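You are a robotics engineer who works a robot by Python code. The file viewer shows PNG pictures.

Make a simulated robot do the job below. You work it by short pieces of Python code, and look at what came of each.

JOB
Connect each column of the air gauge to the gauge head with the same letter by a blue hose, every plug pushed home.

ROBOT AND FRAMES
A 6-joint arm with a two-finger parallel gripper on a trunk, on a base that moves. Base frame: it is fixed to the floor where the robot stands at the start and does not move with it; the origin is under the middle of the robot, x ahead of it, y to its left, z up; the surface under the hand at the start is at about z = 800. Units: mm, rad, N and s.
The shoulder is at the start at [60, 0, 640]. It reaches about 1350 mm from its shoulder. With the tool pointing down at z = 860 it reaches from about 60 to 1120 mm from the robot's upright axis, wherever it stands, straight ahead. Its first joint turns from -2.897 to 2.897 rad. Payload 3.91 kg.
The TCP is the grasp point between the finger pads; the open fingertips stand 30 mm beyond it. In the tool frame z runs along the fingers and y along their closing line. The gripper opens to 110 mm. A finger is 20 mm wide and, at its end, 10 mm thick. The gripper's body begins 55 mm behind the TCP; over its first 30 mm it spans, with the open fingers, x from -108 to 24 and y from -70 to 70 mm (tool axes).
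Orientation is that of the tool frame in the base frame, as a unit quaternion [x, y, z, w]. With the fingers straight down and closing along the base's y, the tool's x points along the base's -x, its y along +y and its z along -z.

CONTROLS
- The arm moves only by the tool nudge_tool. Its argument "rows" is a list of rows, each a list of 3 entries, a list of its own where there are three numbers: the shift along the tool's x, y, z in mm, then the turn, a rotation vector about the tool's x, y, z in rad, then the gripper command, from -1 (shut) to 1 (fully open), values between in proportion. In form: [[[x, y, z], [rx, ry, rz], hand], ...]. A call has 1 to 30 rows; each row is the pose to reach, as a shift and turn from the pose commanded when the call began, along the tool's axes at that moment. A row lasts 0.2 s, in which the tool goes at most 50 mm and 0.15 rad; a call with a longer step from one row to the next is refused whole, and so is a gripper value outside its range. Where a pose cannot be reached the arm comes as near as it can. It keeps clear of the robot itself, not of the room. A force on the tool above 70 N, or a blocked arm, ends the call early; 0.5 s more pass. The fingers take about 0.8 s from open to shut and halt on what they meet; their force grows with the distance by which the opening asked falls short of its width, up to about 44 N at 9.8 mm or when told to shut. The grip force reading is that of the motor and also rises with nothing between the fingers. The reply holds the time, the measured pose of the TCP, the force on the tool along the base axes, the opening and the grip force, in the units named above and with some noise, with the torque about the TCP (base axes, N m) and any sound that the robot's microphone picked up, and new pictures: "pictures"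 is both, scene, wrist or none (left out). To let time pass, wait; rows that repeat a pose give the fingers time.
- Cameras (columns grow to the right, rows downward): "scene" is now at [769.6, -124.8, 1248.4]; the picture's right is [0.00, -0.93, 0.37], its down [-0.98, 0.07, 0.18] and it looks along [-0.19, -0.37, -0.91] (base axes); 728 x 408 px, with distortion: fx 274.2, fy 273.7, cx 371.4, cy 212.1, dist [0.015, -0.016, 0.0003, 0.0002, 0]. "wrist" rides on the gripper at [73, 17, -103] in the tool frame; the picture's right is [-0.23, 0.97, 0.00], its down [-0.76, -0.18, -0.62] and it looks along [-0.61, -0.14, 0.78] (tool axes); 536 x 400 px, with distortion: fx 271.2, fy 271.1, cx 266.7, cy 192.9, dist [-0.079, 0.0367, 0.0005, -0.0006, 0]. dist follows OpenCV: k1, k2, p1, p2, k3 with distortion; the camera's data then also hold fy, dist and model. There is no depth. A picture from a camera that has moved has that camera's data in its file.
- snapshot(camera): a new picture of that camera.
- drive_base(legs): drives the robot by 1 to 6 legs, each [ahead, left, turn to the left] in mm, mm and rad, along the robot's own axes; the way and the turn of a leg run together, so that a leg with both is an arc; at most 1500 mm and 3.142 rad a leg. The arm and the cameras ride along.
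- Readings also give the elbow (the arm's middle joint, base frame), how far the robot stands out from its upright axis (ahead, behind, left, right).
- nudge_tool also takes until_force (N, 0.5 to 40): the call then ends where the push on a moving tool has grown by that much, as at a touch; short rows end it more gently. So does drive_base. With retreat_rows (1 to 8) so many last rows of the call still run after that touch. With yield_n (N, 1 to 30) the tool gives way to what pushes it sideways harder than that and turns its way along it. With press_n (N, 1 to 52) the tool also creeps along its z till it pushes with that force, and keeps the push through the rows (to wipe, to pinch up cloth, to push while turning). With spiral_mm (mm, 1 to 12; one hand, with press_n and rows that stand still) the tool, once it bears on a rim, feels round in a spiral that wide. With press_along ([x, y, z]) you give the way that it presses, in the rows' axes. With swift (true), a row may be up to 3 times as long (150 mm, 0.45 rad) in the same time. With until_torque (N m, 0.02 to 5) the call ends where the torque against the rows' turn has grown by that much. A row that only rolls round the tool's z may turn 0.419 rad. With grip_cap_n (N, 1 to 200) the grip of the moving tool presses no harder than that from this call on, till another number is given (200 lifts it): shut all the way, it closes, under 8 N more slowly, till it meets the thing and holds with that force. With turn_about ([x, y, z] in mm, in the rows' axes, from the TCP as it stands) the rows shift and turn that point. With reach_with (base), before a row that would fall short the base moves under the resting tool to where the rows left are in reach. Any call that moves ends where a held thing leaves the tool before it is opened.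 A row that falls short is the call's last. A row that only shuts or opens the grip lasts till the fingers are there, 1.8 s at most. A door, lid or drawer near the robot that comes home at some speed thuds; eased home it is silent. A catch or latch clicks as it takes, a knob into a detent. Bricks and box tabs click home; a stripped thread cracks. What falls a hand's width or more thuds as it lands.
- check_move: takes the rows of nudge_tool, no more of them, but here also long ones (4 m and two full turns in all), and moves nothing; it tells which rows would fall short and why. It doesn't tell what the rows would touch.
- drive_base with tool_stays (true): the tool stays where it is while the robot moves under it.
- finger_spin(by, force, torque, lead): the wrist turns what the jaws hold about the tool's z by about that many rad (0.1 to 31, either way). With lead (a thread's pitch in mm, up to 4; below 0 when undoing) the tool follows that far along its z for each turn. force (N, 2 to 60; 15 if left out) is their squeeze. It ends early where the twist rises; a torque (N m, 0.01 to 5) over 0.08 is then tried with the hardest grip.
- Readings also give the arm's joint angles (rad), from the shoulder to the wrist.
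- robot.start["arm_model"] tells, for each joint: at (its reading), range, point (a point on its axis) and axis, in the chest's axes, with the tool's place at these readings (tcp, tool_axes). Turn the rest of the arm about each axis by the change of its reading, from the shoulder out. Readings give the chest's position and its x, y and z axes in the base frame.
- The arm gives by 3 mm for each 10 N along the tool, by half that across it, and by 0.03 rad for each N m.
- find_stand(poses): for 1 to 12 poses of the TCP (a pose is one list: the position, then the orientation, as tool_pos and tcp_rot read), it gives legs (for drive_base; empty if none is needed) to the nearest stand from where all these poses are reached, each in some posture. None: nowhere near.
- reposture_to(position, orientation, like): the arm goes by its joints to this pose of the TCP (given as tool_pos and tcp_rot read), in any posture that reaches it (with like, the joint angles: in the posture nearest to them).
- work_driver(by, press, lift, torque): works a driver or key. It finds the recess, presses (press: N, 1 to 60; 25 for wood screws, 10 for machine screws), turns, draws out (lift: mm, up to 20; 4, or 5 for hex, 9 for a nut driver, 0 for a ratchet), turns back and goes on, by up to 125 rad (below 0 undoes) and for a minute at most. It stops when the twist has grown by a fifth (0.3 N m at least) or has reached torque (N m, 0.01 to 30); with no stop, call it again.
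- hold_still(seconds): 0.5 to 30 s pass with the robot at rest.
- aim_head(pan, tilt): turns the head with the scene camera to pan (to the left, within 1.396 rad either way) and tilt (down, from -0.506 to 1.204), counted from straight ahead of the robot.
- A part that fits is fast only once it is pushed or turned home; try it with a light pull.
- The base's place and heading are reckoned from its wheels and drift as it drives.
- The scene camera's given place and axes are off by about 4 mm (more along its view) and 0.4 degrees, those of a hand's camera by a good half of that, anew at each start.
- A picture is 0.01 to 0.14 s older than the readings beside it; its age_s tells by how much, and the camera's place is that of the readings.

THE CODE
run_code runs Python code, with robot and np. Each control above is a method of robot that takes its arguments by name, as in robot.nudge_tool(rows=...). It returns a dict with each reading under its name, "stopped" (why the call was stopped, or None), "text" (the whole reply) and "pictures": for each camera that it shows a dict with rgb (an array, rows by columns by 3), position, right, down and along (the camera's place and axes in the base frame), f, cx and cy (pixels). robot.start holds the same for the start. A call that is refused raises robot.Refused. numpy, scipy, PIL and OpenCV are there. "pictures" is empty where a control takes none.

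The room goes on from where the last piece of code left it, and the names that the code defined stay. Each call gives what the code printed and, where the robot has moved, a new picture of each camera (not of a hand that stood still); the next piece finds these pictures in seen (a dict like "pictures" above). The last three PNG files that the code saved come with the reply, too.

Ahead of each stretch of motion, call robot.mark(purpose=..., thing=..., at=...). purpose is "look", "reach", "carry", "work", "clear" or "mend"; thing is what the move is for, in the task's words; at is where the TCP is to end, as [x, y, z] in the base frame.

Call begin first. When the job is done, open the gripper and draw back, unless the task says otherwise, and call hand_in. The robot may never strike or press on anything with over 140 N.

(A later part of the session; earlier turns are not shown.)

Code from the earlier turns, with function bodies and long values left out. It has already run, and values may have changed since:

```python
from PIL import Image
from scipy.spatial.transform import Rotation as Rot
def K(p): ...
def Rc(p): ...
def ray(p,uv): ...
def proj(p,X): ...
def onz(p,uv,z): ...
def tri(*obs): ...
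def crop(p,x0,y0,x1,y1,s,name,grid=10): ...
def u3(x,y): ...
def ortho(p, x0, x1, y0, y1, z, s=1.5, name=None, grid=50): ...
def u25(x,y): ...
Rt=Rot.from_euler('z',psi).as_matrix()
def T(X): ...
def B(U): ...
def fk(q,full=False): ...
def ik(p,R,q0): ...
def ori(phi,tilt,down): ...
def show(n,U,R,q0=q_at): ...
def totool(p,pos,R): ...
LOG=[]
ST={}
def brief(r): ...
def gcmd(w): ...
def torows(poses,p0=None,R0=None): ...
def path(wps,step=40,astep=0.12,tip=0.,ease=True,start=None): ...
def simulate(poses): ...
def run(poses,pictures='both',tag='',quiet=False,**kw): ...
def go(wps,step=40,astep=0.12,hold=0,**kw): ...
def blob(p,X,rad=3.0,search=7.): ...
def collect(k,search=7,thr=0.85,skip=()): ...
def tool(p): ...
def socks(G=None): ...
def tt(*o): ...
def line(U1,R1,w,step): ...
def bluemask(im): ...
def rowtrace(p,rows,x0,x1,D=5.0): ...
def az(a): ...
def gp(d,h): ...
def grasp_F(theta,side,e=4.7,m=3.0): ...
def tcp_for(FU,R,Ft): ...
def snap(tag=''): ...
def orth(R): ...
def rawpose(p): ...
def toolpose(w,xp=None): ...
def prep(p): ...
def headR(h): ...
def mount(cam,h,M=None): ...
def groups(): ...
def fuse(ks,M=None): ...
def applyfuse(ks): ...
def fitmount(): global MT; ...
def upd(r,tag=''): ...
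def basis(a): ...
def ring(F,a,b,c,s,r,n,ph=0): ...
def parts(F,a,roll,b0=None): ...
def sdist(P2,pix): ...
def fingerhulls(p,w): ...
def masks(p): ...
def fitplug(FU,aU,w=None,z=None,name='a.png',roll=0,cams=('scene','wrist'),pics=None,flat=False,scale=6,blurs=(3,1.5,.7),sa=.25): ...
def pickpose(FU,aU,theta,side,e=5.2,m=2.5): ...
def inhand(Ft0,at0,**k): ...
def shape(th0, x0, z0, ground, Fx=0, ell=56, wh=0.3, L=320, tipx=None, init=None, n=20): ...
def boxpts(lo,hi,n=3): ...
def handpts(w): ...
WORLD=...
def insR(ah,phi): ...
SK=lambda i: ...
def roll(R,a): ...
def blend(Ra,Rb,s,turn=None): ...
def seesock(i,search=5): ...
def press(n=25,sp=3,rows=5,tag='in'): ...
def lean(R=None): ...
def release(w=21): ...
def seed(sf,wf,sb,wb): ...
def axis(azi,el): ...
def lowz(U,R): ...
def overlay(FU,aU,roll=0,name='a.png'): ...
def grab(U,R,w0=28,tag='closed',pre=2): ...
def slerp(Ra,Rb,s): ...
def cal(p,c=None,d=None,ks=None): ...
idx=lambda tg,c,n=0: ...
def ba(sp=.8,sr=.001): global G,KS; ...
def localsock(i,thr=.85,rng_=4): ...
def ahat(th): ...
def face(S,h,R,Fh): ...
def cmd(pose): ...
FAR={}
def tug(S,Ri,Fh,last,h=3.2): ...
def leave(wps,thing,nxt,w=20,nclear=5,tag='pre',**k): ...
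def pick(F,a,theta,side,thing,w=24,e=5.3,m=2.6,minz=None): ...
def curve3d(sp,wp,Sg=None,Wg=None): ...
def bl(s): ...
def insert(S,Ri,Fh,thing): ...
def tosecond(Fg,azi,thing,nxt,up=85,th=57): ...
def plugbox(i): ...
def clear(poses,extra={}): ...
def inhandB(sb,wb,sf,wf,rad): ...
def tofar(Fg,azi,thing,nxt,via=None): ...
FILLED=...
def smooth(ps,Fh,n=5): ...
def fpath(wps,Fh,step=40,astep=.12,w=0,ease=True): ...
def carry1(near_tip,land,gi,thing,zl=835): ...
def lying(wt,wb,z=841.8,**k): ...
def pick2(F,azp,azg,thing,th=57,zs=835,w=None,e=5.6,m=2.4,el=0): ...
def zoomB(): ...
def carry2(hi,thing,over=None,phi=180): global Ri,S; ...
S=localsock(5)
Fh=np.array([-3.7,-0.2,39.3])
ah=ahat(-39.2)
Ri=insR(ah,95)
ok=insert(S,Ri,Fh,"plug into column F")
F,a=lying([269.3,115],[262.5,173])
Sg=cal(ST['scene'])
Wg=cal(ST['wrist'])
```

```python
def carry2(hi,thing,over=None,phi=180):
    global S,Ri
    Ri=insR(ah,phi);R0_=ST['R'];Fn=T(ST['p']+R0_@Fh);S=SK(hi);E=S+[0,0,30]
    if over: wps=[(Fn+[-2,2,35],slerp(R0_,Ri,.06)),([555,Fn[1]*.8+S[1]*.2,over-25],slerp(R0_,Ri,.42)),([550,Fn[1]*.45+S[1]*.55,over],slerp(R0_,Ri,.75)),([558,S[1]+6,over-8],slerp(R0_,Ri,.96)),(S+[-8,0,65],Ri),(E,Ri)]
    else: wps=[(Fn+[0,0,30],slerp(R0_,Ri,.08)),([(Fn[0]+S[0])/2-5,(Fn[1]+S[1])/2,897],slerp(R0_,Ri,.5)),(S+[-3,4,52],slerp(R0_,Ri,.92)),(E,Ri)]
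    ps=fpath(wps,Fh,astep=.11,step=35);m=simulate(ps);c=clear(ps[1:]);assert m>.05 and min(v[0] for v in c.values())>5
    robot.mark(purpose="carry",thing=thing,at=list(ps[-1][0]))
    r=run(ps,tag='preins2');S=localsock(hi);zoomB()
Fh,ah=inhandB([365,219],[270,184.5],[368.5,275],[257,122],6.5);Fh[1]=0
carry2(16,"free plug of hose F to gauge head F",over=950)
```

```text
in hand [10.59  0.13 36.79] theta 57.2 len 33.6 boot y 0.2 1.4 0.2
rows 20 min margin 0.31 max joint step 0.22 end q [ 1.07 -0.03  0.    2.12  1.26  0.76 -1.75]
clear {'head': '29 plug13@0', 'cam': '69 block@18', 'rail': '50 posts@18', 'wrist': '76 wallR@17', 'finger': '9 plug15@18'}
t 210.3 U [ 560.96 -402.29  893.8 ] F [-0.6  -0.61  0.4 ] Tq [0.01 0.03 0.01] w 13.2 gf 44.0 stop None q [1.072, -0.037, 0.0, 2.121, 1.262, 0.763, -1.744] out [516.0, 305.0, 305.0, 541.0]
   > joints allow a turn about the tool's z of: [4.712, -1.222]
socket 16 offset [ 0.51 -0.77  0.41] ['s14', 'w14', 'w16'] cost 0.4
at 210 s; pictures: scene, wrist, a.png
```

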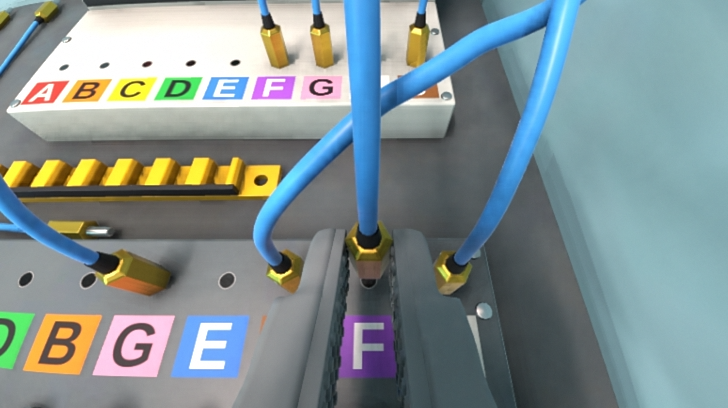

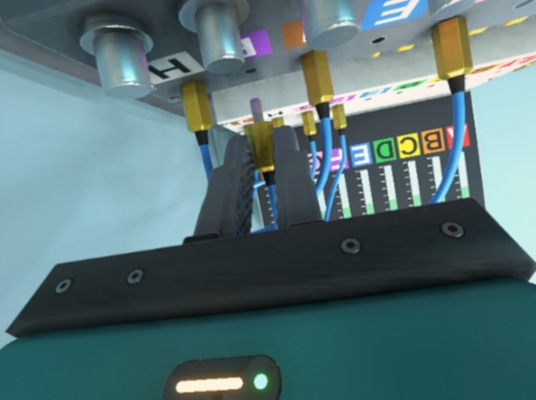

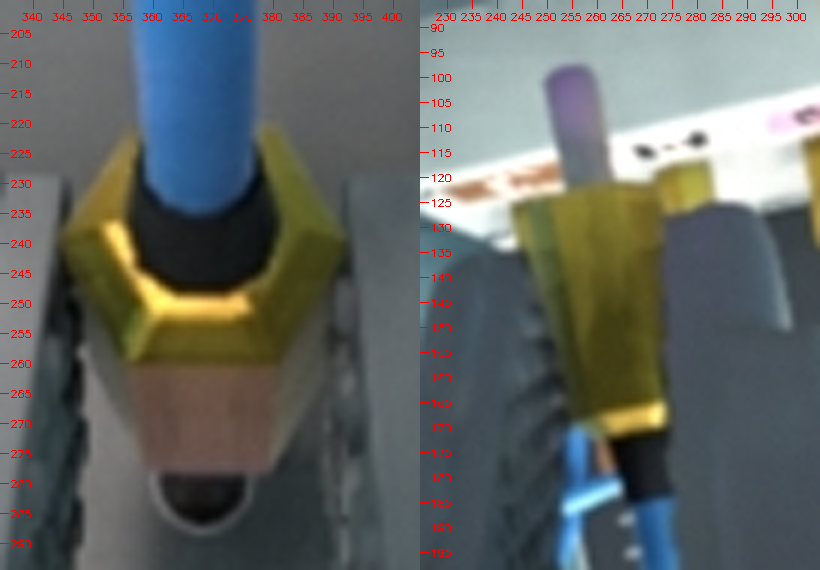

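```python
Fh,ah=inhandB([368,225],[270,184.5],[369,278.3],[257,122],6.5);Fh[1]=0;Ri=insR(ah,180)
ok=insert(S,Ri,Fh,"plug into gauge head F");print(ok)
S0c=cal(LOG[0]);S1c=cal(LOG[2]);c=T(onz(S0c,u3(412,748),807))
FX,aX=fitplug(c+[0,12,-1],az(90),pics=[S0c,S1c],z=806.5,flat=True,name=None,w=110,blurs=(1.5,.7),sa=.1)
print('bar',T(onz(S0c,np.array([u3(316,748),u3(320,500),u3(302,1025),u3(245,748)]),805)))
if ok:
    U=T(ST['p']);R1=ST['R'].copy();back=-T(R1[:,2])
    Ug,Rg,Ft,at=pickpose(FX,aX,39,'cam');Upre=Ug+[0,-8,45]
    r=leave([(U+back*40+[0,0,6],R1,19),(U+back*55+[0,25,80],slerp(R1,Rg,.06),24),([520,-240,1010],slerp(R1,Rg,.25),26),([575,-60,985],slerp(R1,Rg,.6),26),(Upre+[-6,-45,22],slerp(R1,Rg,.95),26),(Upre,Rg,26)],"plug in gauge head F","plug of the cross hose for column E",nclear=4,w=18.5);FILLED.add(16)
    F,a=fitplug(FX,aX)
```

```text
in hand [10.32  0.01 37.39] theta 57.1 len 33.7 boot y -0.2 0.1 0.3
entered: face [-0.73  0.99  6.82] F [-0.55  0.82  2.1 ] None
pushed: face [ 0.33  0.2  -0.2 ] F [ 1.83  2.35 16.1 ] snap True None
pull [ 0.6   0.61 -9.3 ] [] None
True
plug F [628.74 158.36 806.52] az 89.4 el 0.0 roll 15 cost 13 | tool F [ 13.38 560.02  90.7 ] theta -34.6 side 89.4
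bar [[626.   182.68 805.  ]
 [734.39 184.57 805.  ]
 [493.39 185.17 805.  ]
 [624.67 207.04 805.  ]]
rows 20 min margin 0.41 max joint step 0.08 end q [ 0.26  0.04  0.    2.04  0.93  1.31 -2.03]
clear {'head': '113 wallR@0', 'cam': '61 bench@17', 'rail': '88 wallR@0', 'wrist': '76 wallR@0', 'finger': '37 bars@17'}
t 220.3 U [625.14 120.36 870.3 ] F [-0.53  0.11  0.2 ] Tq [-0.01 -0.02 -0.02] w 26.4 gf 0.1 stop None q [0.258, 0.031, 0.0, 2.053, 0.927, 1.309, -2.028] out [687.0, 305.0, 305.0, 305.0]
   > joints allow a turn about the tool's z of: [4.887, -0.873]
plug F [629.79 158.47 805.67] az 87.1 el -3.8 roll 10 cost 89 | tool F [25.76 -3.49 70.78] theta -35.4 side -2.4
at 220 s; pictures: scene, wrist, a.png
```

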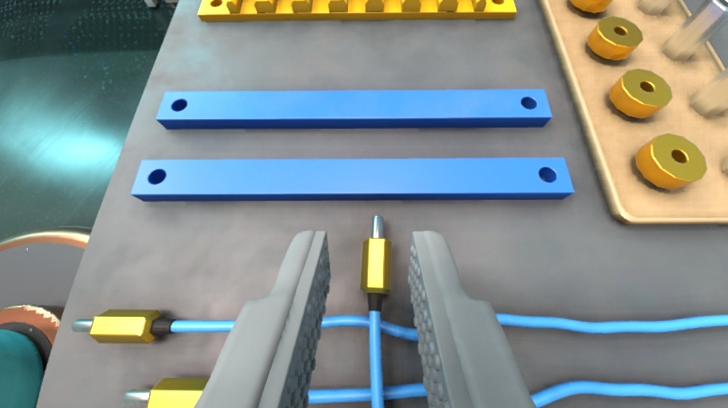

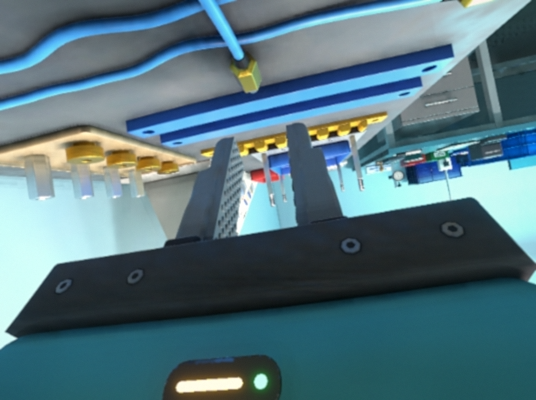

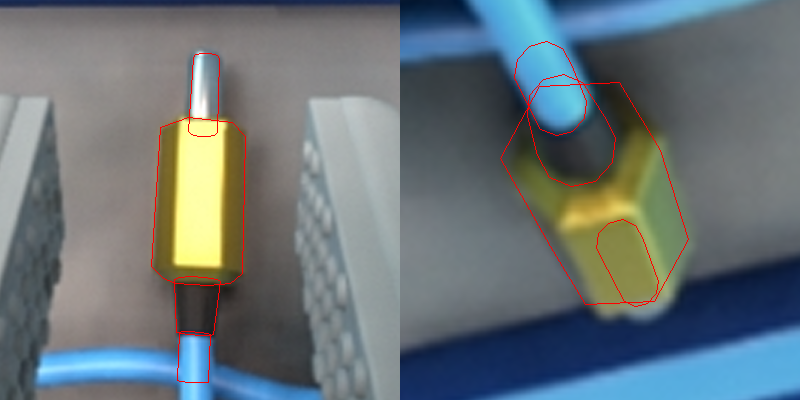

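```python
WORLD['bars']=([490,181,790],[740,262,812]);WORLD['tray']=([760,170,790],[905,400,850])
Fh,ah=pick([629.5,158.5,806.3],axis(88,-1.5),39,'cam',"plug of the cross hose for column E",minz=800.8)
Fh2,ah2=inhand(Fh,ah,name='b.png')
Fh=(Fh+Fh2)/2;Fh[1]=0
R0_=ST['R'];Fn=T(ST['p']+R0_@Fh);Rh=ori(178,16,'cam');off=-az(178)*95;N=np.array([622,-235,0.]);L=np.array([552,-155,0.]);Z=lambda z:np.array([0,0,z])
wps=[(Fn+[0,-6,40],R0_),([632,128,912],slerp(R0_,Rh,.1)),([645,62,1003],slerp(R0_,Rh,.3)),([672,-45,1068],slerp(R0_,Rh,.6)),([705,-170,1092],slerp(R0_,Rh,.92)),
     (N+off+[0,8,1115],Rh),(N+off+[-2,2,1160],Rh),((N+L)/2+off+Z(1182),Rh),(L+off+Z(1170),Rh),(L+off+Z(1130),Rh)]
up=smooth(fpath(wps,Fh,step=36,ease=False),Fh);simulate(up);clear(up[2:]);
```

```text
rows 4 min margin 0.47 max joint step 0.04 end q [ 0.24  0.07  0.    2.1   0.94  1.22 -2.06]
clear {'head': '112 bench@3', 'cam': '20 bench@3', 'rail': '46 bench@3', 'wrist': '96 bench@3', 'finger': '2 bench@3'}
low corner 801.399349990142
t 222.5 U [626.86 125.63 827.1 ] F [-0.63  0.09 -0.1 ] Tq [-0.01  0.03 -0.02] w 13.4 gf 43.8 stop None q [0.241, 0.058, 0.0, 2.101, 0.939, 1.222, -2.066] out [689.0, 305.0, 305.0, 305.0]
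   > mean force: [0.03, 0.06, 0.05]
   > joints allow a turn about the tool's z of: [5.061, -0.873]
Fh [-4.29 -0.2  38.86] planned [-3.68  0.   38.47]
plug F [628.25 157.36 807.72] az 89.3 el 0.5 roll 50 cost 120 | tool F [-4.6   0.71 37.04] theta -41.1 side 1.1
rows 27 min margin 0.47 max joint step 0.12 end q [ 0.48 -0.06  0.    1.48  0.08  1.45 -0.27]
clear {'head': '146 tower@13', 'cam': '63 bench@0', 'rail': '87 bench@0', 'wrist': '132 block@0', 'finger': '42 bench@0'}
at 223 s; pictures: scene, wrist, b.png
```

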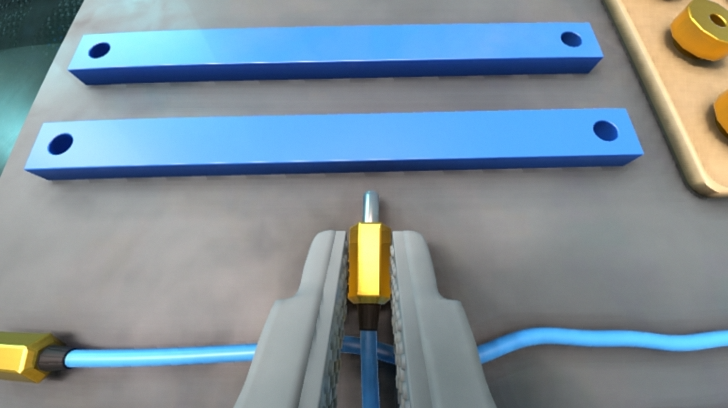

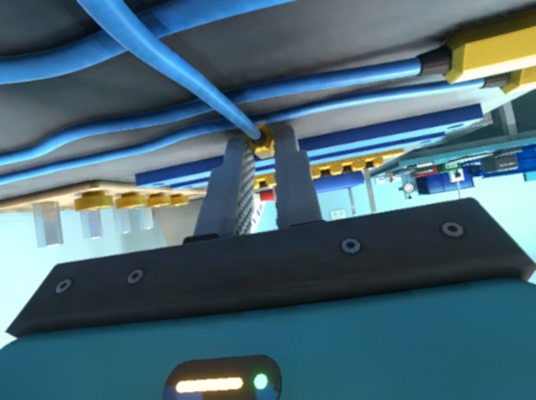

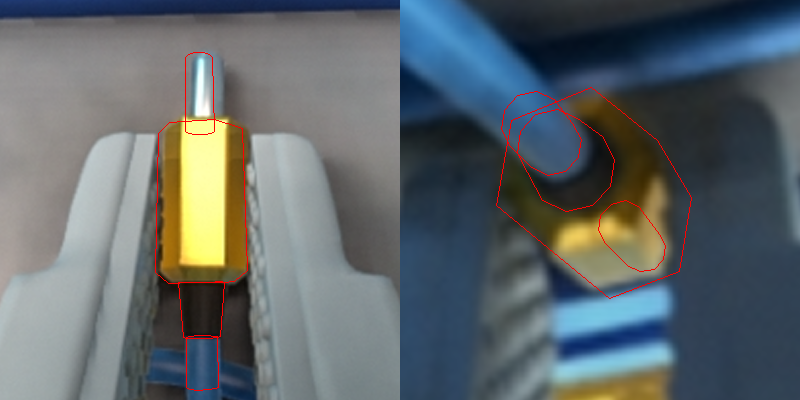

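```python
up=smooth(fpath(wps[:-1],Fh,step=36,ease=False),Fh);ah=ahat(-39)
Ri=insR(ah,95);S=SK(4)
robot.mark(purpose="carry",thing="cross hose for column E",at=list(face(S,26,Ri,Fh)[0]))
r=run(up,tag='hang')
ims=[]
for i in range(8):
    p=robot.snapshot(camera='scene')['pictures']['scene'];ims.append(crop(p,335,175,405,380,2.5,None,20))
Image.fromarray(np.hstack(ims)).save('a.png')
```

```text
t 228.3 U [ 634.03 -159.1  1204.9 ] F [ 0.37  0.77 -0.6 ] Tq [-0.02 -0.01  0.01] w 13.4 gf 44.0 stop None q [0.483, -0.047, 0.0, 1.388, 0.077, 1.527, -0.271] out [682.0, 305.0, 305.0, 321.0]
   > joints allow a turn about the tool's z of: [3.142, -2.618]
at 235 s; pictures: scene, wrist, a.png
```

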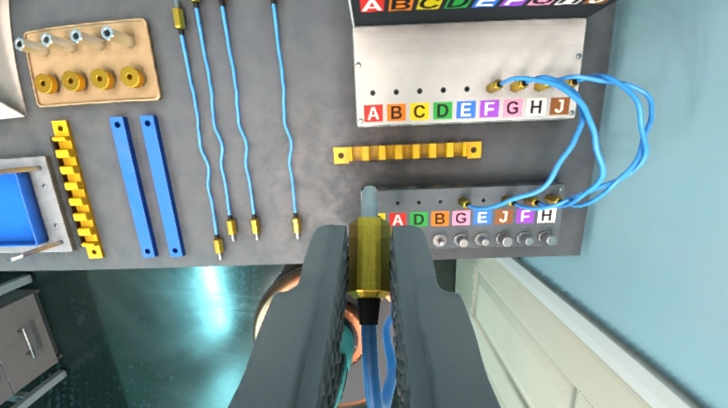

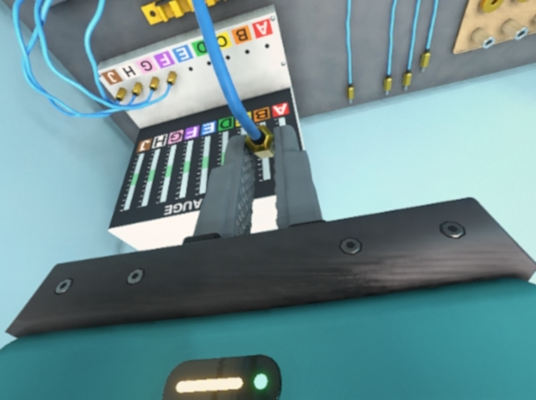

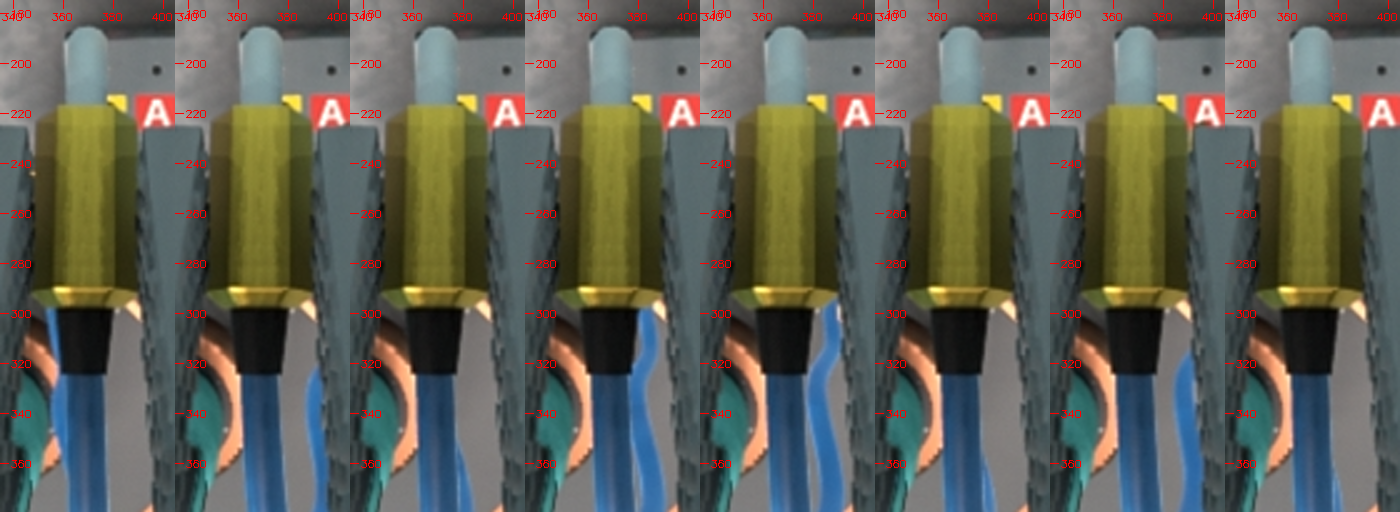

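```python
r=robot.hold_still(seconds=14)
ims=[]
for i in range(6):
    p=robot.snapshot(camera='scene')['pictures']['scene'];ims.append(crop(p,335,175,405,400,2.5,None,20))
Image.fromarray(np.hstack(ims)).save('a.png')
Sg=cal(ST['scene']);print(T(onz(Sg,np.array([[369,235],[380,235],[390,235]]),870)))
```

```text
[[ 544.25 -151.01  870.  ]
 [ 543.71 -167.61  870.  ]
 [ 543.23 -182.69  870.  ]]
at 253 s; pictures: scene, wrist, a.png
```

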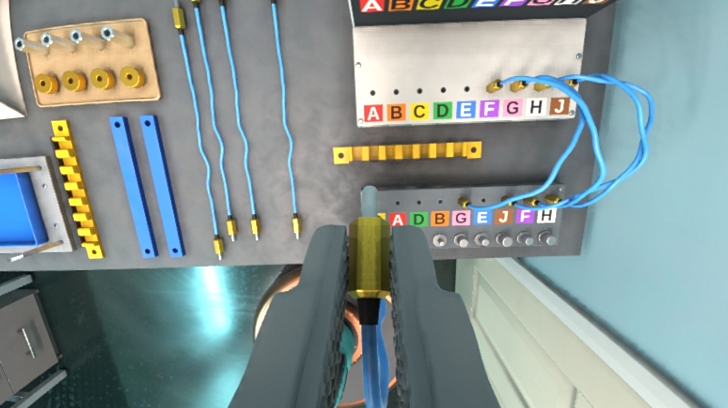

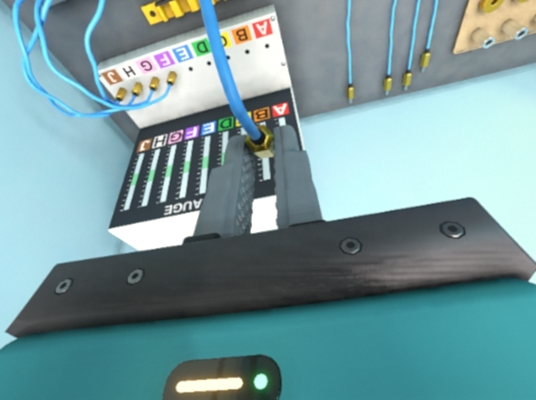

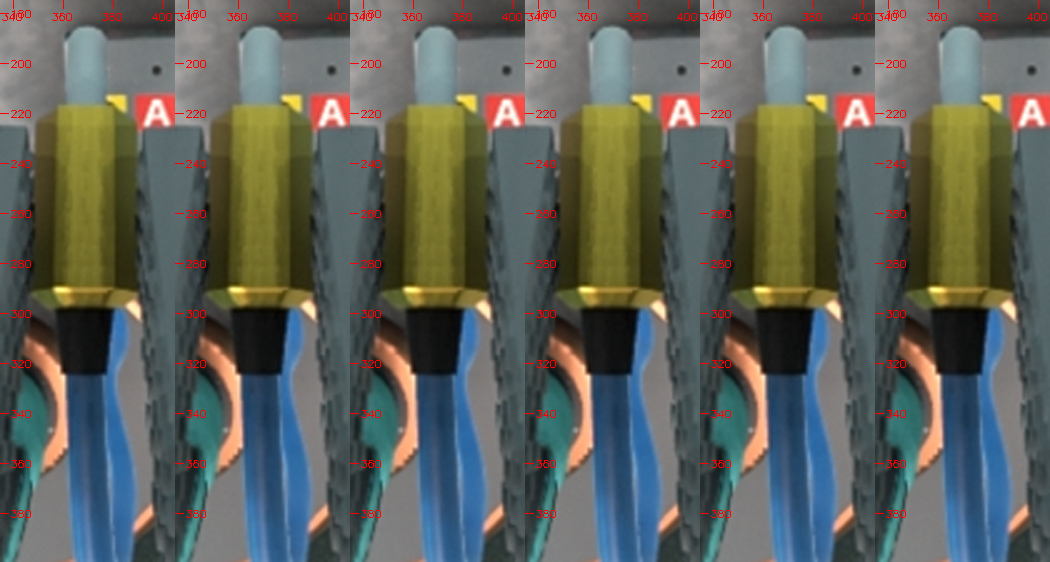

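```python
Fn=T(ST['p']+ST['R']@Fh);Rh=ST['R'];P0=Fn+[2,4,-38];E=SK(4)+[0,0,26];bl=lambda s:blend(Rh,Ri,s)
w=[(P0,Rh)]+[(P0+(E-P0)*[f,f,g],bl(s)) for f,g,s in((.25,.19,.18),(.58,.48,.48),(.86,.77,.8),(1,1,1))]
ps=fpath(w,Fh,step=30);simulate(ps);clear(ps)
robot.mark(purpose="carry",thing="plug of the cross hose for column E",at=list(ps[-1][0]))
r=run(ps,tag='preins')
Fh2,ah2=inhand(Fh,ah)
S=localsock(4)
```

```text
rows 20 min margin 0.49 max joint step 0.10 end q [ 0.4   0.21  0.    1.73 -0.74  1.08 -1.57]
clear {'head': '36 deck@19', 'cam': '79 tower@19', 'rail': '30 tower@19', 'wrist': '28 tower@19', 'finger': '19 plug5@19'}
t 257.6 U [ 747.17 -278.29  891.6 ] F [-0.56  0.31  0.1 ] Tq [ 0.04 -0.05 -0.02] w 13.4 gf 43.4 stop None q [0.405, 0.202, 0.0, 1.742, -0.742, 1.08, -1.571] out [757.0, 305.0, 305.0, 429.0]
   > joints allow a turn about the tool's z of: [4.538, -1.396]
plug F [ 749.91 -299.65  860.09] az 85.0 el -88.6 roll 27 cost 169 | tool F [-4.34 -0.39 38.44] theta -40.4 side -0.4
socket 4 offset [ 1.2  -1.7   1.12] ['s3', 's4'] cost 1.3
at 258 s; pictures: scene, wrist, a.png
```

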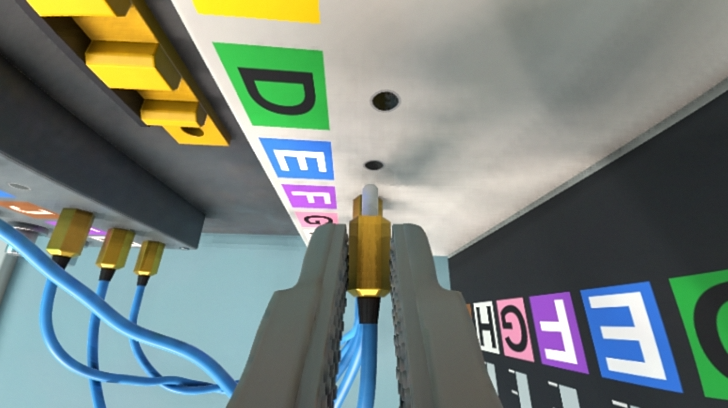

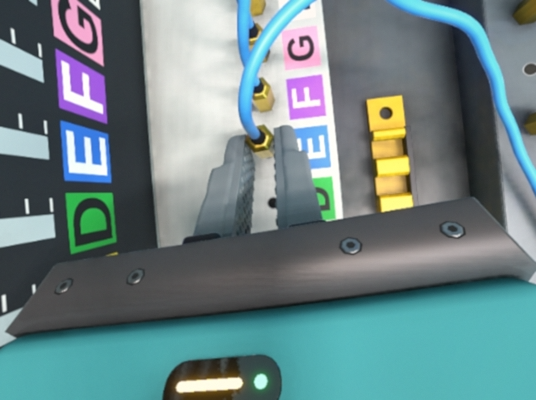

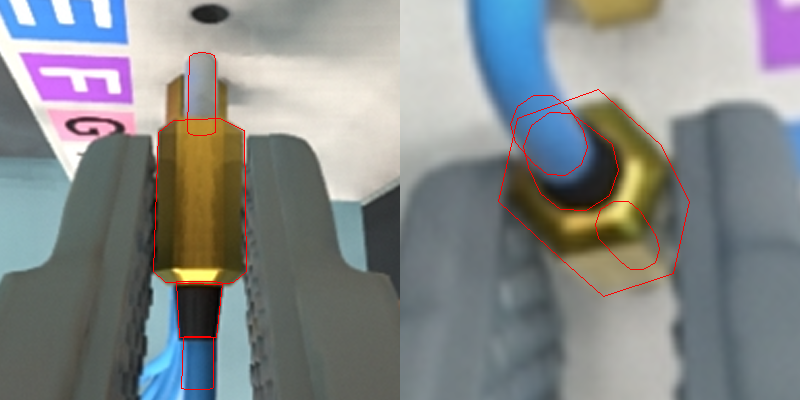

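```python
Fh=np.array([-4.2,-0.3,38.5]);ah=ahat(-39.3);Ri=insR(ah,95)
ok=insert(S,Ri,Fh,"plug into column E");print(ok)
if ok:
    r=tosecond(np.array([558,-175,842.]),128,"plug in column E","free plug of hose E",up=75);FILLED.add(4)
```

```text
entered: face [-0.99  2.33  5.97] F [-0.67 -1.43  3.1 ] None
pushed: face [-0.39  0.84  0.1 ] F [ 0.26 -2.09 14.7 ] snap True None
pull [-0.66 -0.32 -7.5 ] [] None
True
rows 24 min margin 0.30 max joint step 0.11 end q [0.62 0.07 0.   1.76 0.19 1.7  0.45]
clear {'head': '24 tower@8', 'cam': '87 tower@0', 'rail': '36 tower@0', 'wrist': '37 tower@0', 'finger': '58 tower@0'}
t 268.8 U [ 571.33 -192.06  946.2 ] F [ 0.26  0.25 -1.1 ] Tq [-0.02  0.03  0.03] w 29.7 gf 0.1 stop None q [0.618, 0.061, 0.0, 1.768, 0.192, 1.702, 0.449] out [632.0, 305.0, 305.0, 433.0]
   > joints allow a turn about the tool's z of: [2.443, -3.316]
at 269 s; pictures: scene, wrist
```

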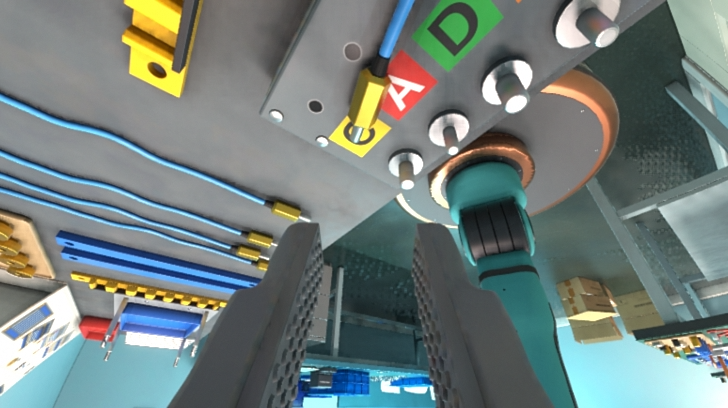

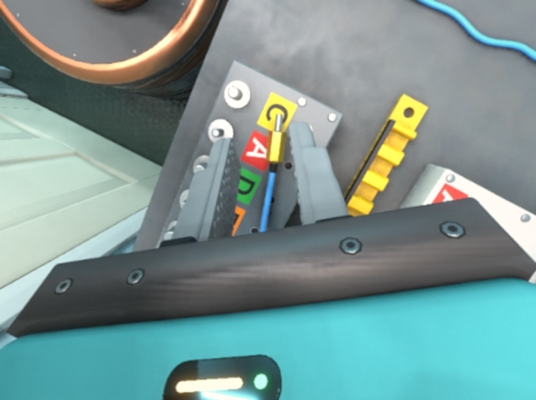

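```python
def lying2(st,wt,sb,wb):
    Sg=cal(ST['scene']);Wg=cal(ST['wrist']);t,e1=tt((Sg,st),(Wg,wt));b,e2=tt((Sg,sb),(Wg,wb));a=(t-b)/np.linalg.norm(t-b);F=b+a*33.2
    azp=np.degrees(np.arctan2(a[1],a[0]));print('F',F,'az %.1f el %.1f len %.1f'%(azp,np.degrees(np.arcsin(a[2])),np.linalg.norm(t-b)),e1,e2);overlay(F,a);return F,a,azp
F,a,azp=lying2([356,138],[280.5,114.5],[385,54.5],[272,173])
for azg in(118,122,126,130):
    C=F-a*18.5;Ug,Rg,Ft,at=pickpose(C+az(azg)*18.5,az(azg),57,'head',e=5.6,m=2.4);print(azg);clear([(B(Ug),Rg,32)])
```

```text
F [ 563.87 -175.49  841.95] az 109.3 el -2.9 len 47.9 1.5 0.2
118
clear {'head': '-3 plug13@0', 'cam': '141 posts@0', 'rail': '42 plug13@0', 'wrist': '101 plug13@0', 'finger': '2 block@0'}
122
clear {'head': '3 plug13@0', 'cam': '141 posts@0', 'rail': '40 plug13@0', 'wrist': '102 plug13@0', 'finger': '2 block@0'}
126
clear {'head': '10 plug13@0', 'cam': '141 posts@0', 'rail': '36 plug13@0', 'wrist': '104 plug13@0', 'finger': '2 block@0'}
130
clear {'head': '18 plug13@0', 'cam': '141 posts@0', 'rail': '33 plug13@0', 'wrist': '106 plug13@0', 'finger': '2 block@0'}
at 269 s; pictures: a.png
```

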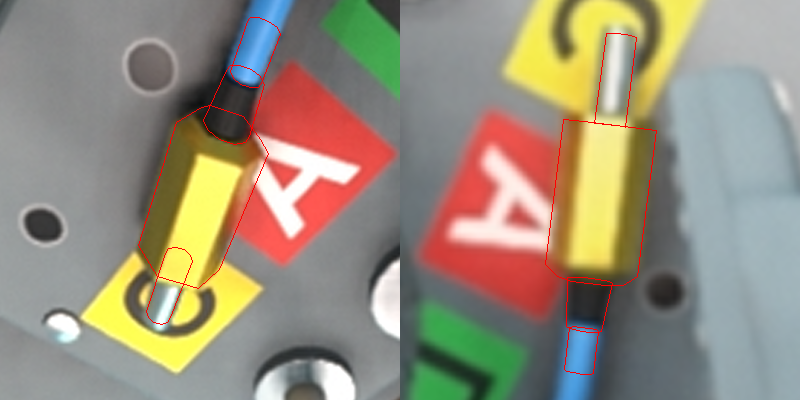

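```python
pick2([563.6,-175.1,842.0],109.3,129,"free plug of hose E",m=2.0)
```

```text
rows 5 min margin 0.28 max joint step 0.03 end q [0.64 0.16 0.   1.83 0.23 1.69 0.39]
clear {'head': '15 plug13@3', 'cam': '140 posts@4', 'rail': '34 plug13@4', 'wrist': '105 plug13@4', 'finger': '1 block@4'}
low 836.4
t 271.4 U [ 575.15 -198.91  866.  ] F [-0.    0.61  0.3 ] Tq [-0.01  0.04  0.  ] w 13.3 gf 44.0 stop None q [0.639, 0.15, 0.0, 1.834, 0.225, 1.686, 0.387] out [653.0, 305.0, 305.0, 465.0]
   > mean force: [-0.09, -0.18, -0.05]
   > joints allow a turn about the tool's z of: [2.618, -3.316]
at 271 s; pictures: scene, wrist, a.png
```

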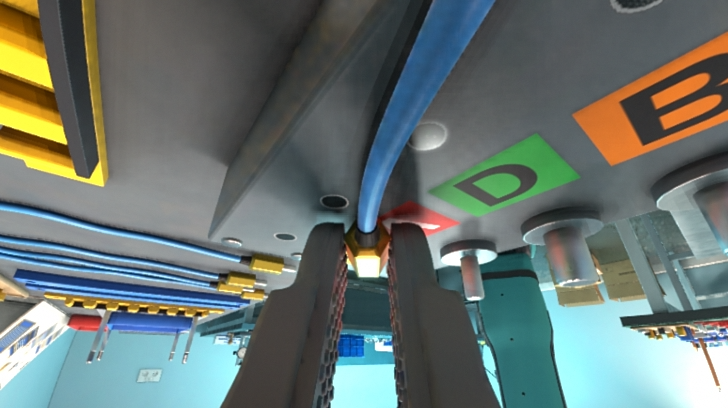

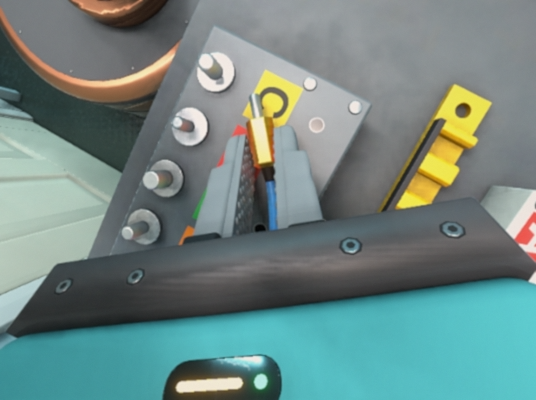

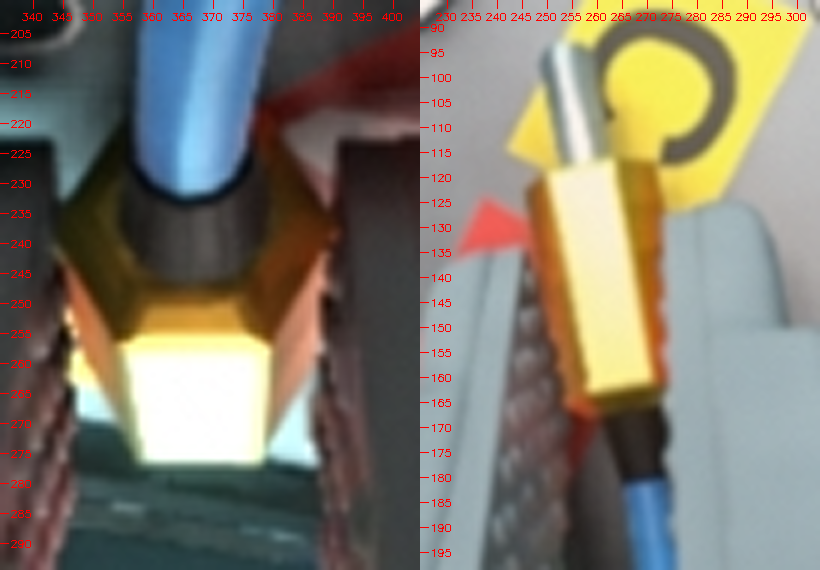

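```python
Fh,ah=inhandB([366.5,222.5],[269.3,180.7],[368.3,277],[256.7,117.5],6.5);Fh[1]=0
carry2(14,"free plug of hose E to gauge head E",over=945)
```

```text
in hand [12.61  0.33 37.91] theta 57.5 len 33.7 boot y 0.1 0.7 0.5
rows 20 min margin 0.32 max joint step 0.24 end q [ 0.98 -0.12  0.    2.2   1.28  0.69 -1.71]
clear {'head': '32 plug13@0', 'cam': '70 block@18', 'rail': '52 posts@18', 'wrist': '131 posts@18', 'finger': '9 plug15@18'}
t 275.8 U [ 561.19 -332.53  895.8 ] F [ 0.18  0.13 -1.4 ] Tq [0.01 0.01 0.  ] w 13.3 gf 43.9 stop None q [0.979, -0.124, 0.0, 2.204, 1.278, 0.689, -1.709] out [528.0, 305.0, 305.0, 473.0]
   > joints allow a turn about the tool's z of: [4.712, -1.222]
socket 14 offset [ 0.62 -0.15 -0.42] ['s10', 's11', 's12', 'w11', 'w12', 'w14'] cost 0.5
at 276 s; pictures: scene, wrist, a.png
```

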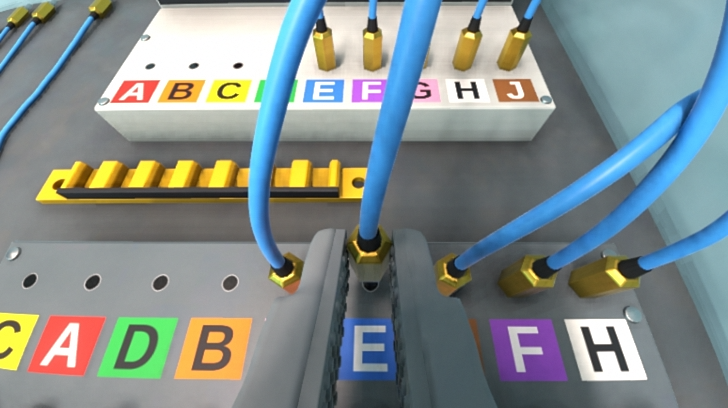

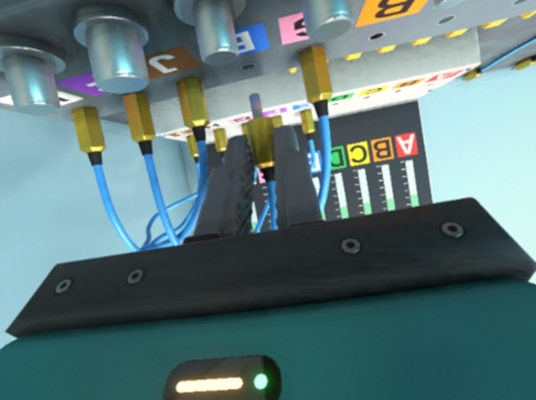

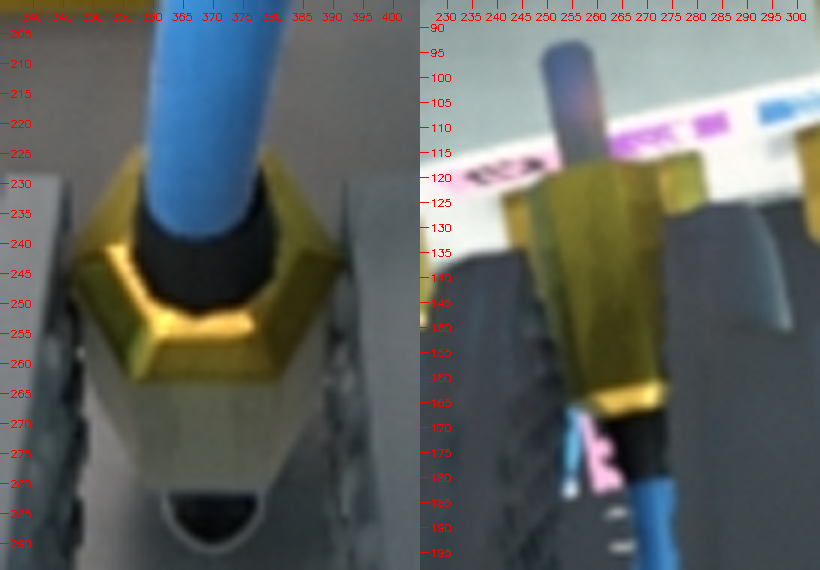

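```python
Fh,ah=inhandB([368,229],[269.5,180.7],[369,281.5],[256.7,117.5],6.5);Fh[1]=0;Ri=insR(ah,180)
ok=insert(S,Ri,Fh,"plug into gauge head E");print(ok)
def tofar(Fg,thing,nxt,lift=55):
    U=T(ST['p']);R1=ST['R'].copy();back=-T(R1[:,2])
    Ug,Rg,Ft,at=pickpose(Fg,az(0),39,'cam');Upre=Ug+[-8,0,45]
    return leave([(U+back*40+[0,0,6],R1,19),(U+back*52+[0,45,lift],R1,24),([570,max(-110,U[1]+130),950],Rg,26),([715,Ug[1]-12,925],Rg,26),(Upre+[-45,0,16],Rg,26),(Upre,Rg,26)],thing,nxt,nclear=4,w=18.5)
if ok:
    r=tofar(FAR[5],"plug in gauge head E","plug of a blue hose for column D");FILLED.add(14)
    F,a=fitplug(FAR[5],az(0))
```

```text
in hand [12.58  0.2  38.07] theta 57.7 len 33.8 boot y -0.1 0.1 0.7
entered: face [-1.22  0.62  9.35] F [ 1.09 -1.03  3.4 ] None
pushed: face [-0.64 -0.57  0.12] F [ 1.78 -0.91 16.  ] snap True None
pull [-0.98 -1.39 -6.9 ] [] None
True
rows 19 min margin 0.29 max joint step 0.20 end q [ 0.22  0.18  0.    1.88  0.2   0.2  -0.23]
clear {'head': '69 wallB@16', 'cam': '61 bench@16', 'rail': '57 tower@16', 'wrist': '97 tower@16', 'finger': '41 plug13@0'}
t 285.5 U [871.28 -22.73 875.1 ] F [ 0.94 -0.14  0.2 ] Tq [-0.   -0.04 -0.03] w 25.5 gf 0.1 stop None q [0.222, 0.164, 0.0, 1.883, 0.192, 0.204, -0.223] out [887.0, 305.0, 305.0, 305.0]
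   > joints allow a turn about the tool's z of: [3.316, -2.793]
plug F [913.55 -23.58 805.4 ] az 0.0 el -1.6 roll 8 cost 60 | tool F [26.44 -0.29 76.17] theta -37.5 side -0.0
at 286 s; pictures: scene, wrist, a.png
```

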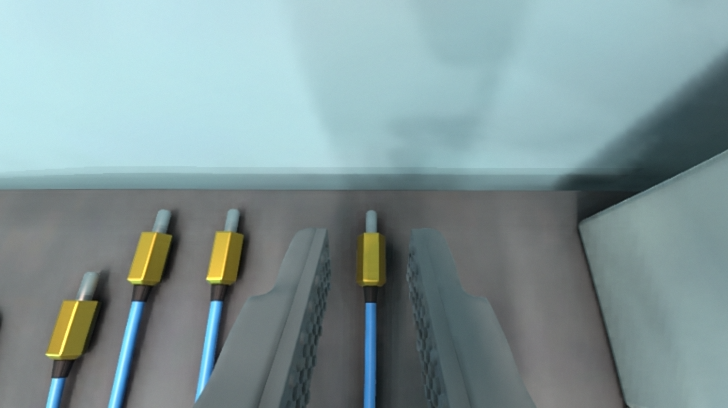

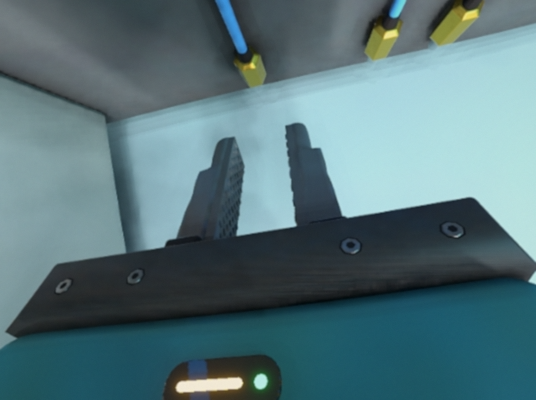

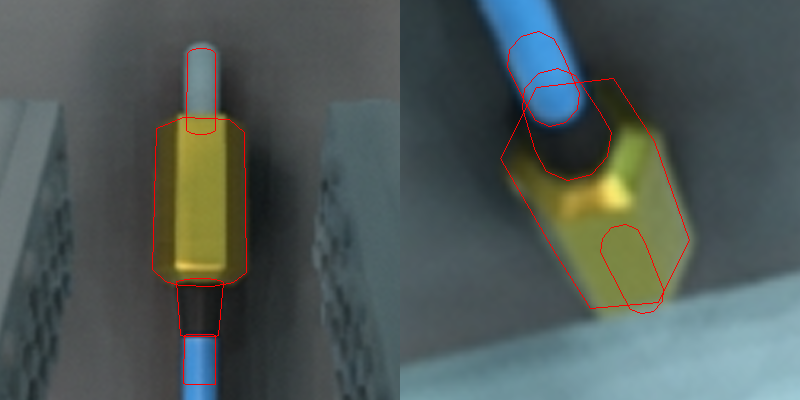

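```python
def Rplug(be,ep,ro,Rp):
    M=Rot.from_euler('ZYX',[be-180,ep,ro],degrees=True).as_matrix();return Rt@M@Rt.T@Rp
def carry1b(near_tip,gi,thing,be=135,top=1020,vtop=None):
    Rp=ST['R'];Fn=T(ST['p']+Rp@Fh);Ri=insR(ah,95);S=SK(gi);ro=-(95-(be-180));O=lambda s,e=None:Rplug(180+(be-180)*s,90*(s if e is None else e),ro*s,Rp)
    v0=Fn[1];v1=S[1];f=lambda t:v0+(v1-v0)*t
    wps=[(Fn+[-6,0,42],Rp),([Fn[0]-52,f(0.01),930],O(.06,.14)),([min(Fn[0]-125,780),f(.16),top-10],O(.25,.33)),([715,f(.5),top],O(.52,.56)),([716,f(.83),945],O(.8)),(S+[0,0,26],Ri)]
    ps=fpath(wps,Fh,step=34,astep=.125);m=simulate(ps);c=clear(ps[2:]);assert m>.05 and min(v[0] for v in c.values())>8
    robot.mark(purpose="carry",thing=thing,at=list(ps[-1][0]))
    return run(ps,tag='preins')
def first(Fm,gi,near,letter,**k):
    global Fh,ah,S,Fh2,ah2
    Fh,ah=pick([Fm[0],Fm[1],max(Fm[2]+.5,806.0)],az(0),39,'cam',"plug of a blue hose for column "+letter,minz=800.8)
    Fh2,ah2=inhand(Fh,ah,name=None)
    assert 11<ST['r']['grip_width']<14.5 and np.linalg.norm(Fh2-Fh)<2.5
    Fh=(Fh+Fh2)/2;Fh[1]=0;ah=ahat(-39.2)
    carry1b(near,gi,"blue hose for column "+letter,**k)
    Fh2,ah2=inhand(Fh,ah);S=localsock(gi);print('Fh',Fh)
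first(F,3,[518.5,-24],'D')
```

```text
rows 4 min margin 0.66 max joint step 0.05 end q [ 0.22  0.22  0.    1.91  0.32  0.13 -0.35]
clear {'head': '61 wallB@2', 'cam': '16 bench@3', 'rail': '44 bench@3', 'wrist': '90 bench@3', 'finger': '1 bench@3'}
low corner 800.8
t 287.9 U [883.28 -21.67 827.7 ] F [ 0.07 -0.39 -0.4 ] Tq [ 0.02 -0.03 -0.02] w 13.5 gf 44.6 stop None q [0.22, 0.215, 0.0, 1.909, 0.288, 0.133, -0.318] out [897.0, 305.0, 305.0, 305.0]
   > mean force: [-0.03, -0.17, 0.22]
   > joints allow a turn about the tool's z of: [3.491, -2.618]
Fh [-2.76 -0.2  38.24] planned [-3.68  0.   38.47]
plug F [913.44 -21.93 805.74] az 0.3 el -0.3 roll 48 cost 119 | tool F [-2.49  0.29 38.33] theta -38.8 side 0.3
rows 25 min margin 0.61 max joint step 0.20 end q [ 0.35  0.2   0.    1.75 -0.75  1.11 -1.52]
clear {'head': '34 deck@22', 'cam': '79 tower@22', 'rail': '30 tower@22', 'wrist': '34 tower@22', 'finger': '21 plug4@22'}
t 293.4 U [ 749.09 -243.55  890.2 ] F [-0.21  0.06 -0.6 ] Tq [ 0.    0.   -0.03] w 13.5 gf 44.1 stop None q [0.356, 0.194, 0.0, 1.756, -0.744, 1.101, -1.525] out [761.0, 305.0, 305.0, 396.0]
   > joints allow a turn about the tool's z of: [4.538, -1.396]
plug F [ 751.88 -266.4   859.51] az 80.6 el -87.9 roll 31 cost 222 | tool F [-3.   -0.07 38.26] theta -41.0 side -0.2
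socket 3 offset [ 1.32 -1.58  1.09] ['s2', 's3'] cost 1.4
Fh [-2.63  0.   38.28]
at 294 s; pictures: scene, wrist, a.png
```

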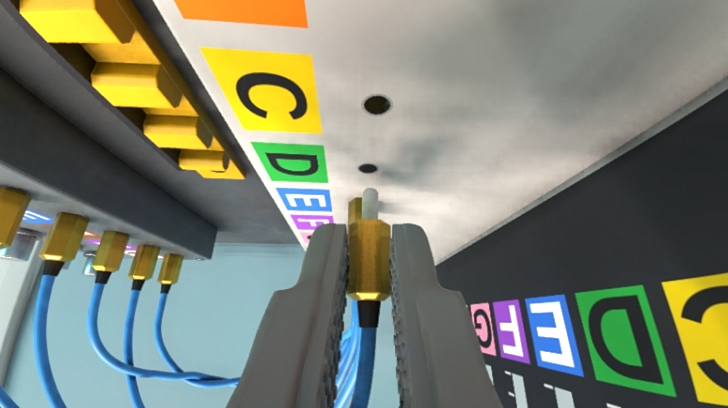

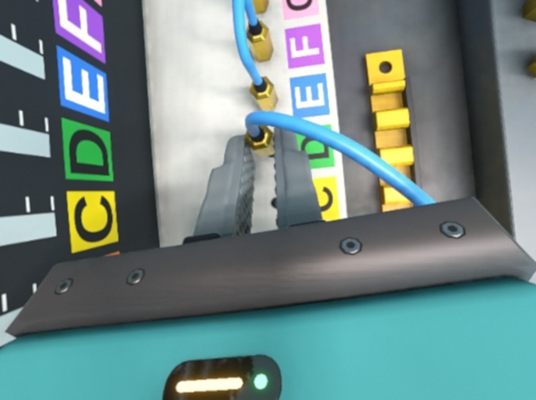

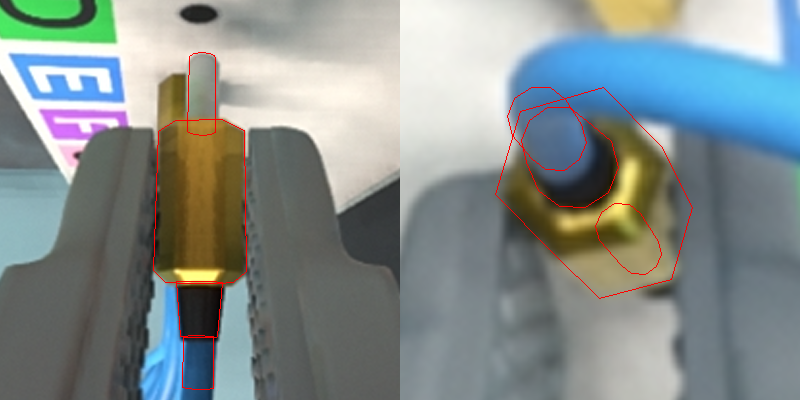

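```python
Fh=np.array([-2.85,-0.2,38.3]);ah=ahat(-39.5);Ri=insR(ah,95)
ok=insert(S,Ri,Fh,"plug into column D");print(ok)
def tosecond(Fg,azi,thing,nxt,up=85,th=57):
    U=T(ST['p']);R1=ST['R'].copy();back=-T(R1[:,2])
    Ug,Rg,Ft,at=pickpose(Fg,axis(azi,-8),th,'head');Upre=Ug+[0,0,up]
    mid=(U+back*70+Upre)/2+[-15,10,0];mid[2]=max(Upre[2]+45,985)
    return leave([(U+back*45+[0,0,8],R1,24),(U+back*70+[-28,15,55],blend(R1,Rg,.15,1),28),(mid,blend(R1,Rg,.55,1),30),(Upre+[8,-8,20],blend(R1,Rg,.9,1),30),(Upre,Rg,30)],thing,nxt,tag='pre2',astep=.135)
if ok:
    r=tosecond(np.array([566,-50,806.5]),145,"plug in column D","free plug of hose D",up=80,th=60);FILLED.add(3)
```

```text
entered: face [-0.86 -0.05  7.25] F [1.83 1.74 2.8 ] None
pushed: face [-0.89  0.84 -0.33] F [-0.51  0.01 15.  ] snap True None
pull [-0.16  2.71 -6.6 ] [] None
True
rows 21 min margin 0.39 max joint step 0.12 end q [0.37 0.03 0.   1.85 0.15 1.61 0.39]
clear {'head': '54 tower@11', 'cam': '88 tower@0', 'rail': '36 tower@0', 'wrist': '51 tower@0', 'finger': '59 tower@0'}
t 303.6 U [581.5  -61.22 914.4 ] F [-0.46 -0.28  0.5 ] Tq [-0.02  0.06  0.02] w 29.6 gf 0.0 stop None q [0.365, 0.021, 0.0, 1.862, 0.147, 1.604, 0.396] out [684.0, 305.0, 305.0, 305.0]
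   > joints allow a turn about the tool's z of: [2.618, -3.316]
at 304 s; pictures: scene, wrist
```

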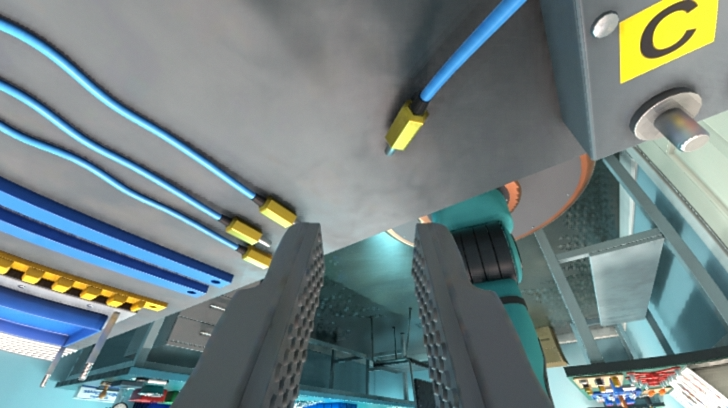

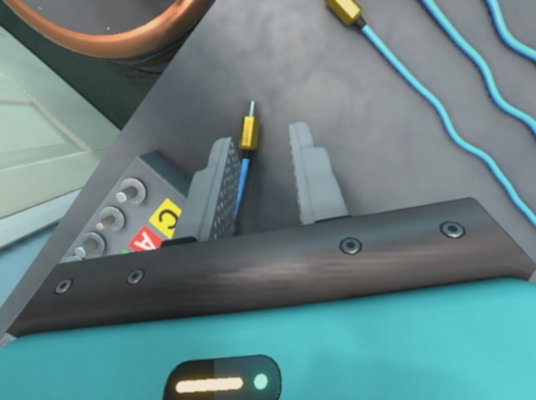

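```python
F,a,azp=lying2([388.5,151.5],[253.3,101.5],[425.5,96],[246,158])
F,a=fitplug(F,a,sa=.1,blurs=(1.2,.7),name='b.png')
el=np.degrees(np.arcsin(a[2]));azp=np.degrees(np.arctan2(a[1],a[0]))
for th,azg in((57,azp),(57,azp+8),(62,azp)):
    C=F-a*18.5;Ug,Rg,Ft,at=pickpose(C+axis(azg,el)*18.5,axis(azg,el),th,'head',e=5.6,m=2.4);print(th,azg,lowz(Ug,Rg));clear([(B(Ug),Rg,28)])
```

```text
F [550.57 -58.96 805.5 ] az 126.5 el -16.6 len 47.3 0.4 0.8
plug F [550.58 -58.9  806.97] az 127.2 el -15.1 roll 2 cost 26 | tool F [-14.8  -14.93 110.24] theta 52.7 side 17.3
57 127.17949984539877 806.5454042137344
clear {'head': '19 block@0', 'cam': '144 posts@0', 'rail': '34 posts@0', 'wrist': '128 posts@0', 'finger': '7 bench@0'}
57 135.17949984539877 806.5454042137344
clear {'head': '19 block@0', 'cam': '143 posts@0', 'rail': '38 posts@0', 'wrist': '132 posts@0', 'finger': '7 bench@0'}
62 127.17949984539877 806.7756011009775
clear {'head': '28 block@0', 'cam': '144 bench@0', 'rail': '38 posts@0', 'wrist': '131 posts@0', 'finger': '7 bench@0'}
at 304 s; pictures: a.png, b.png
```

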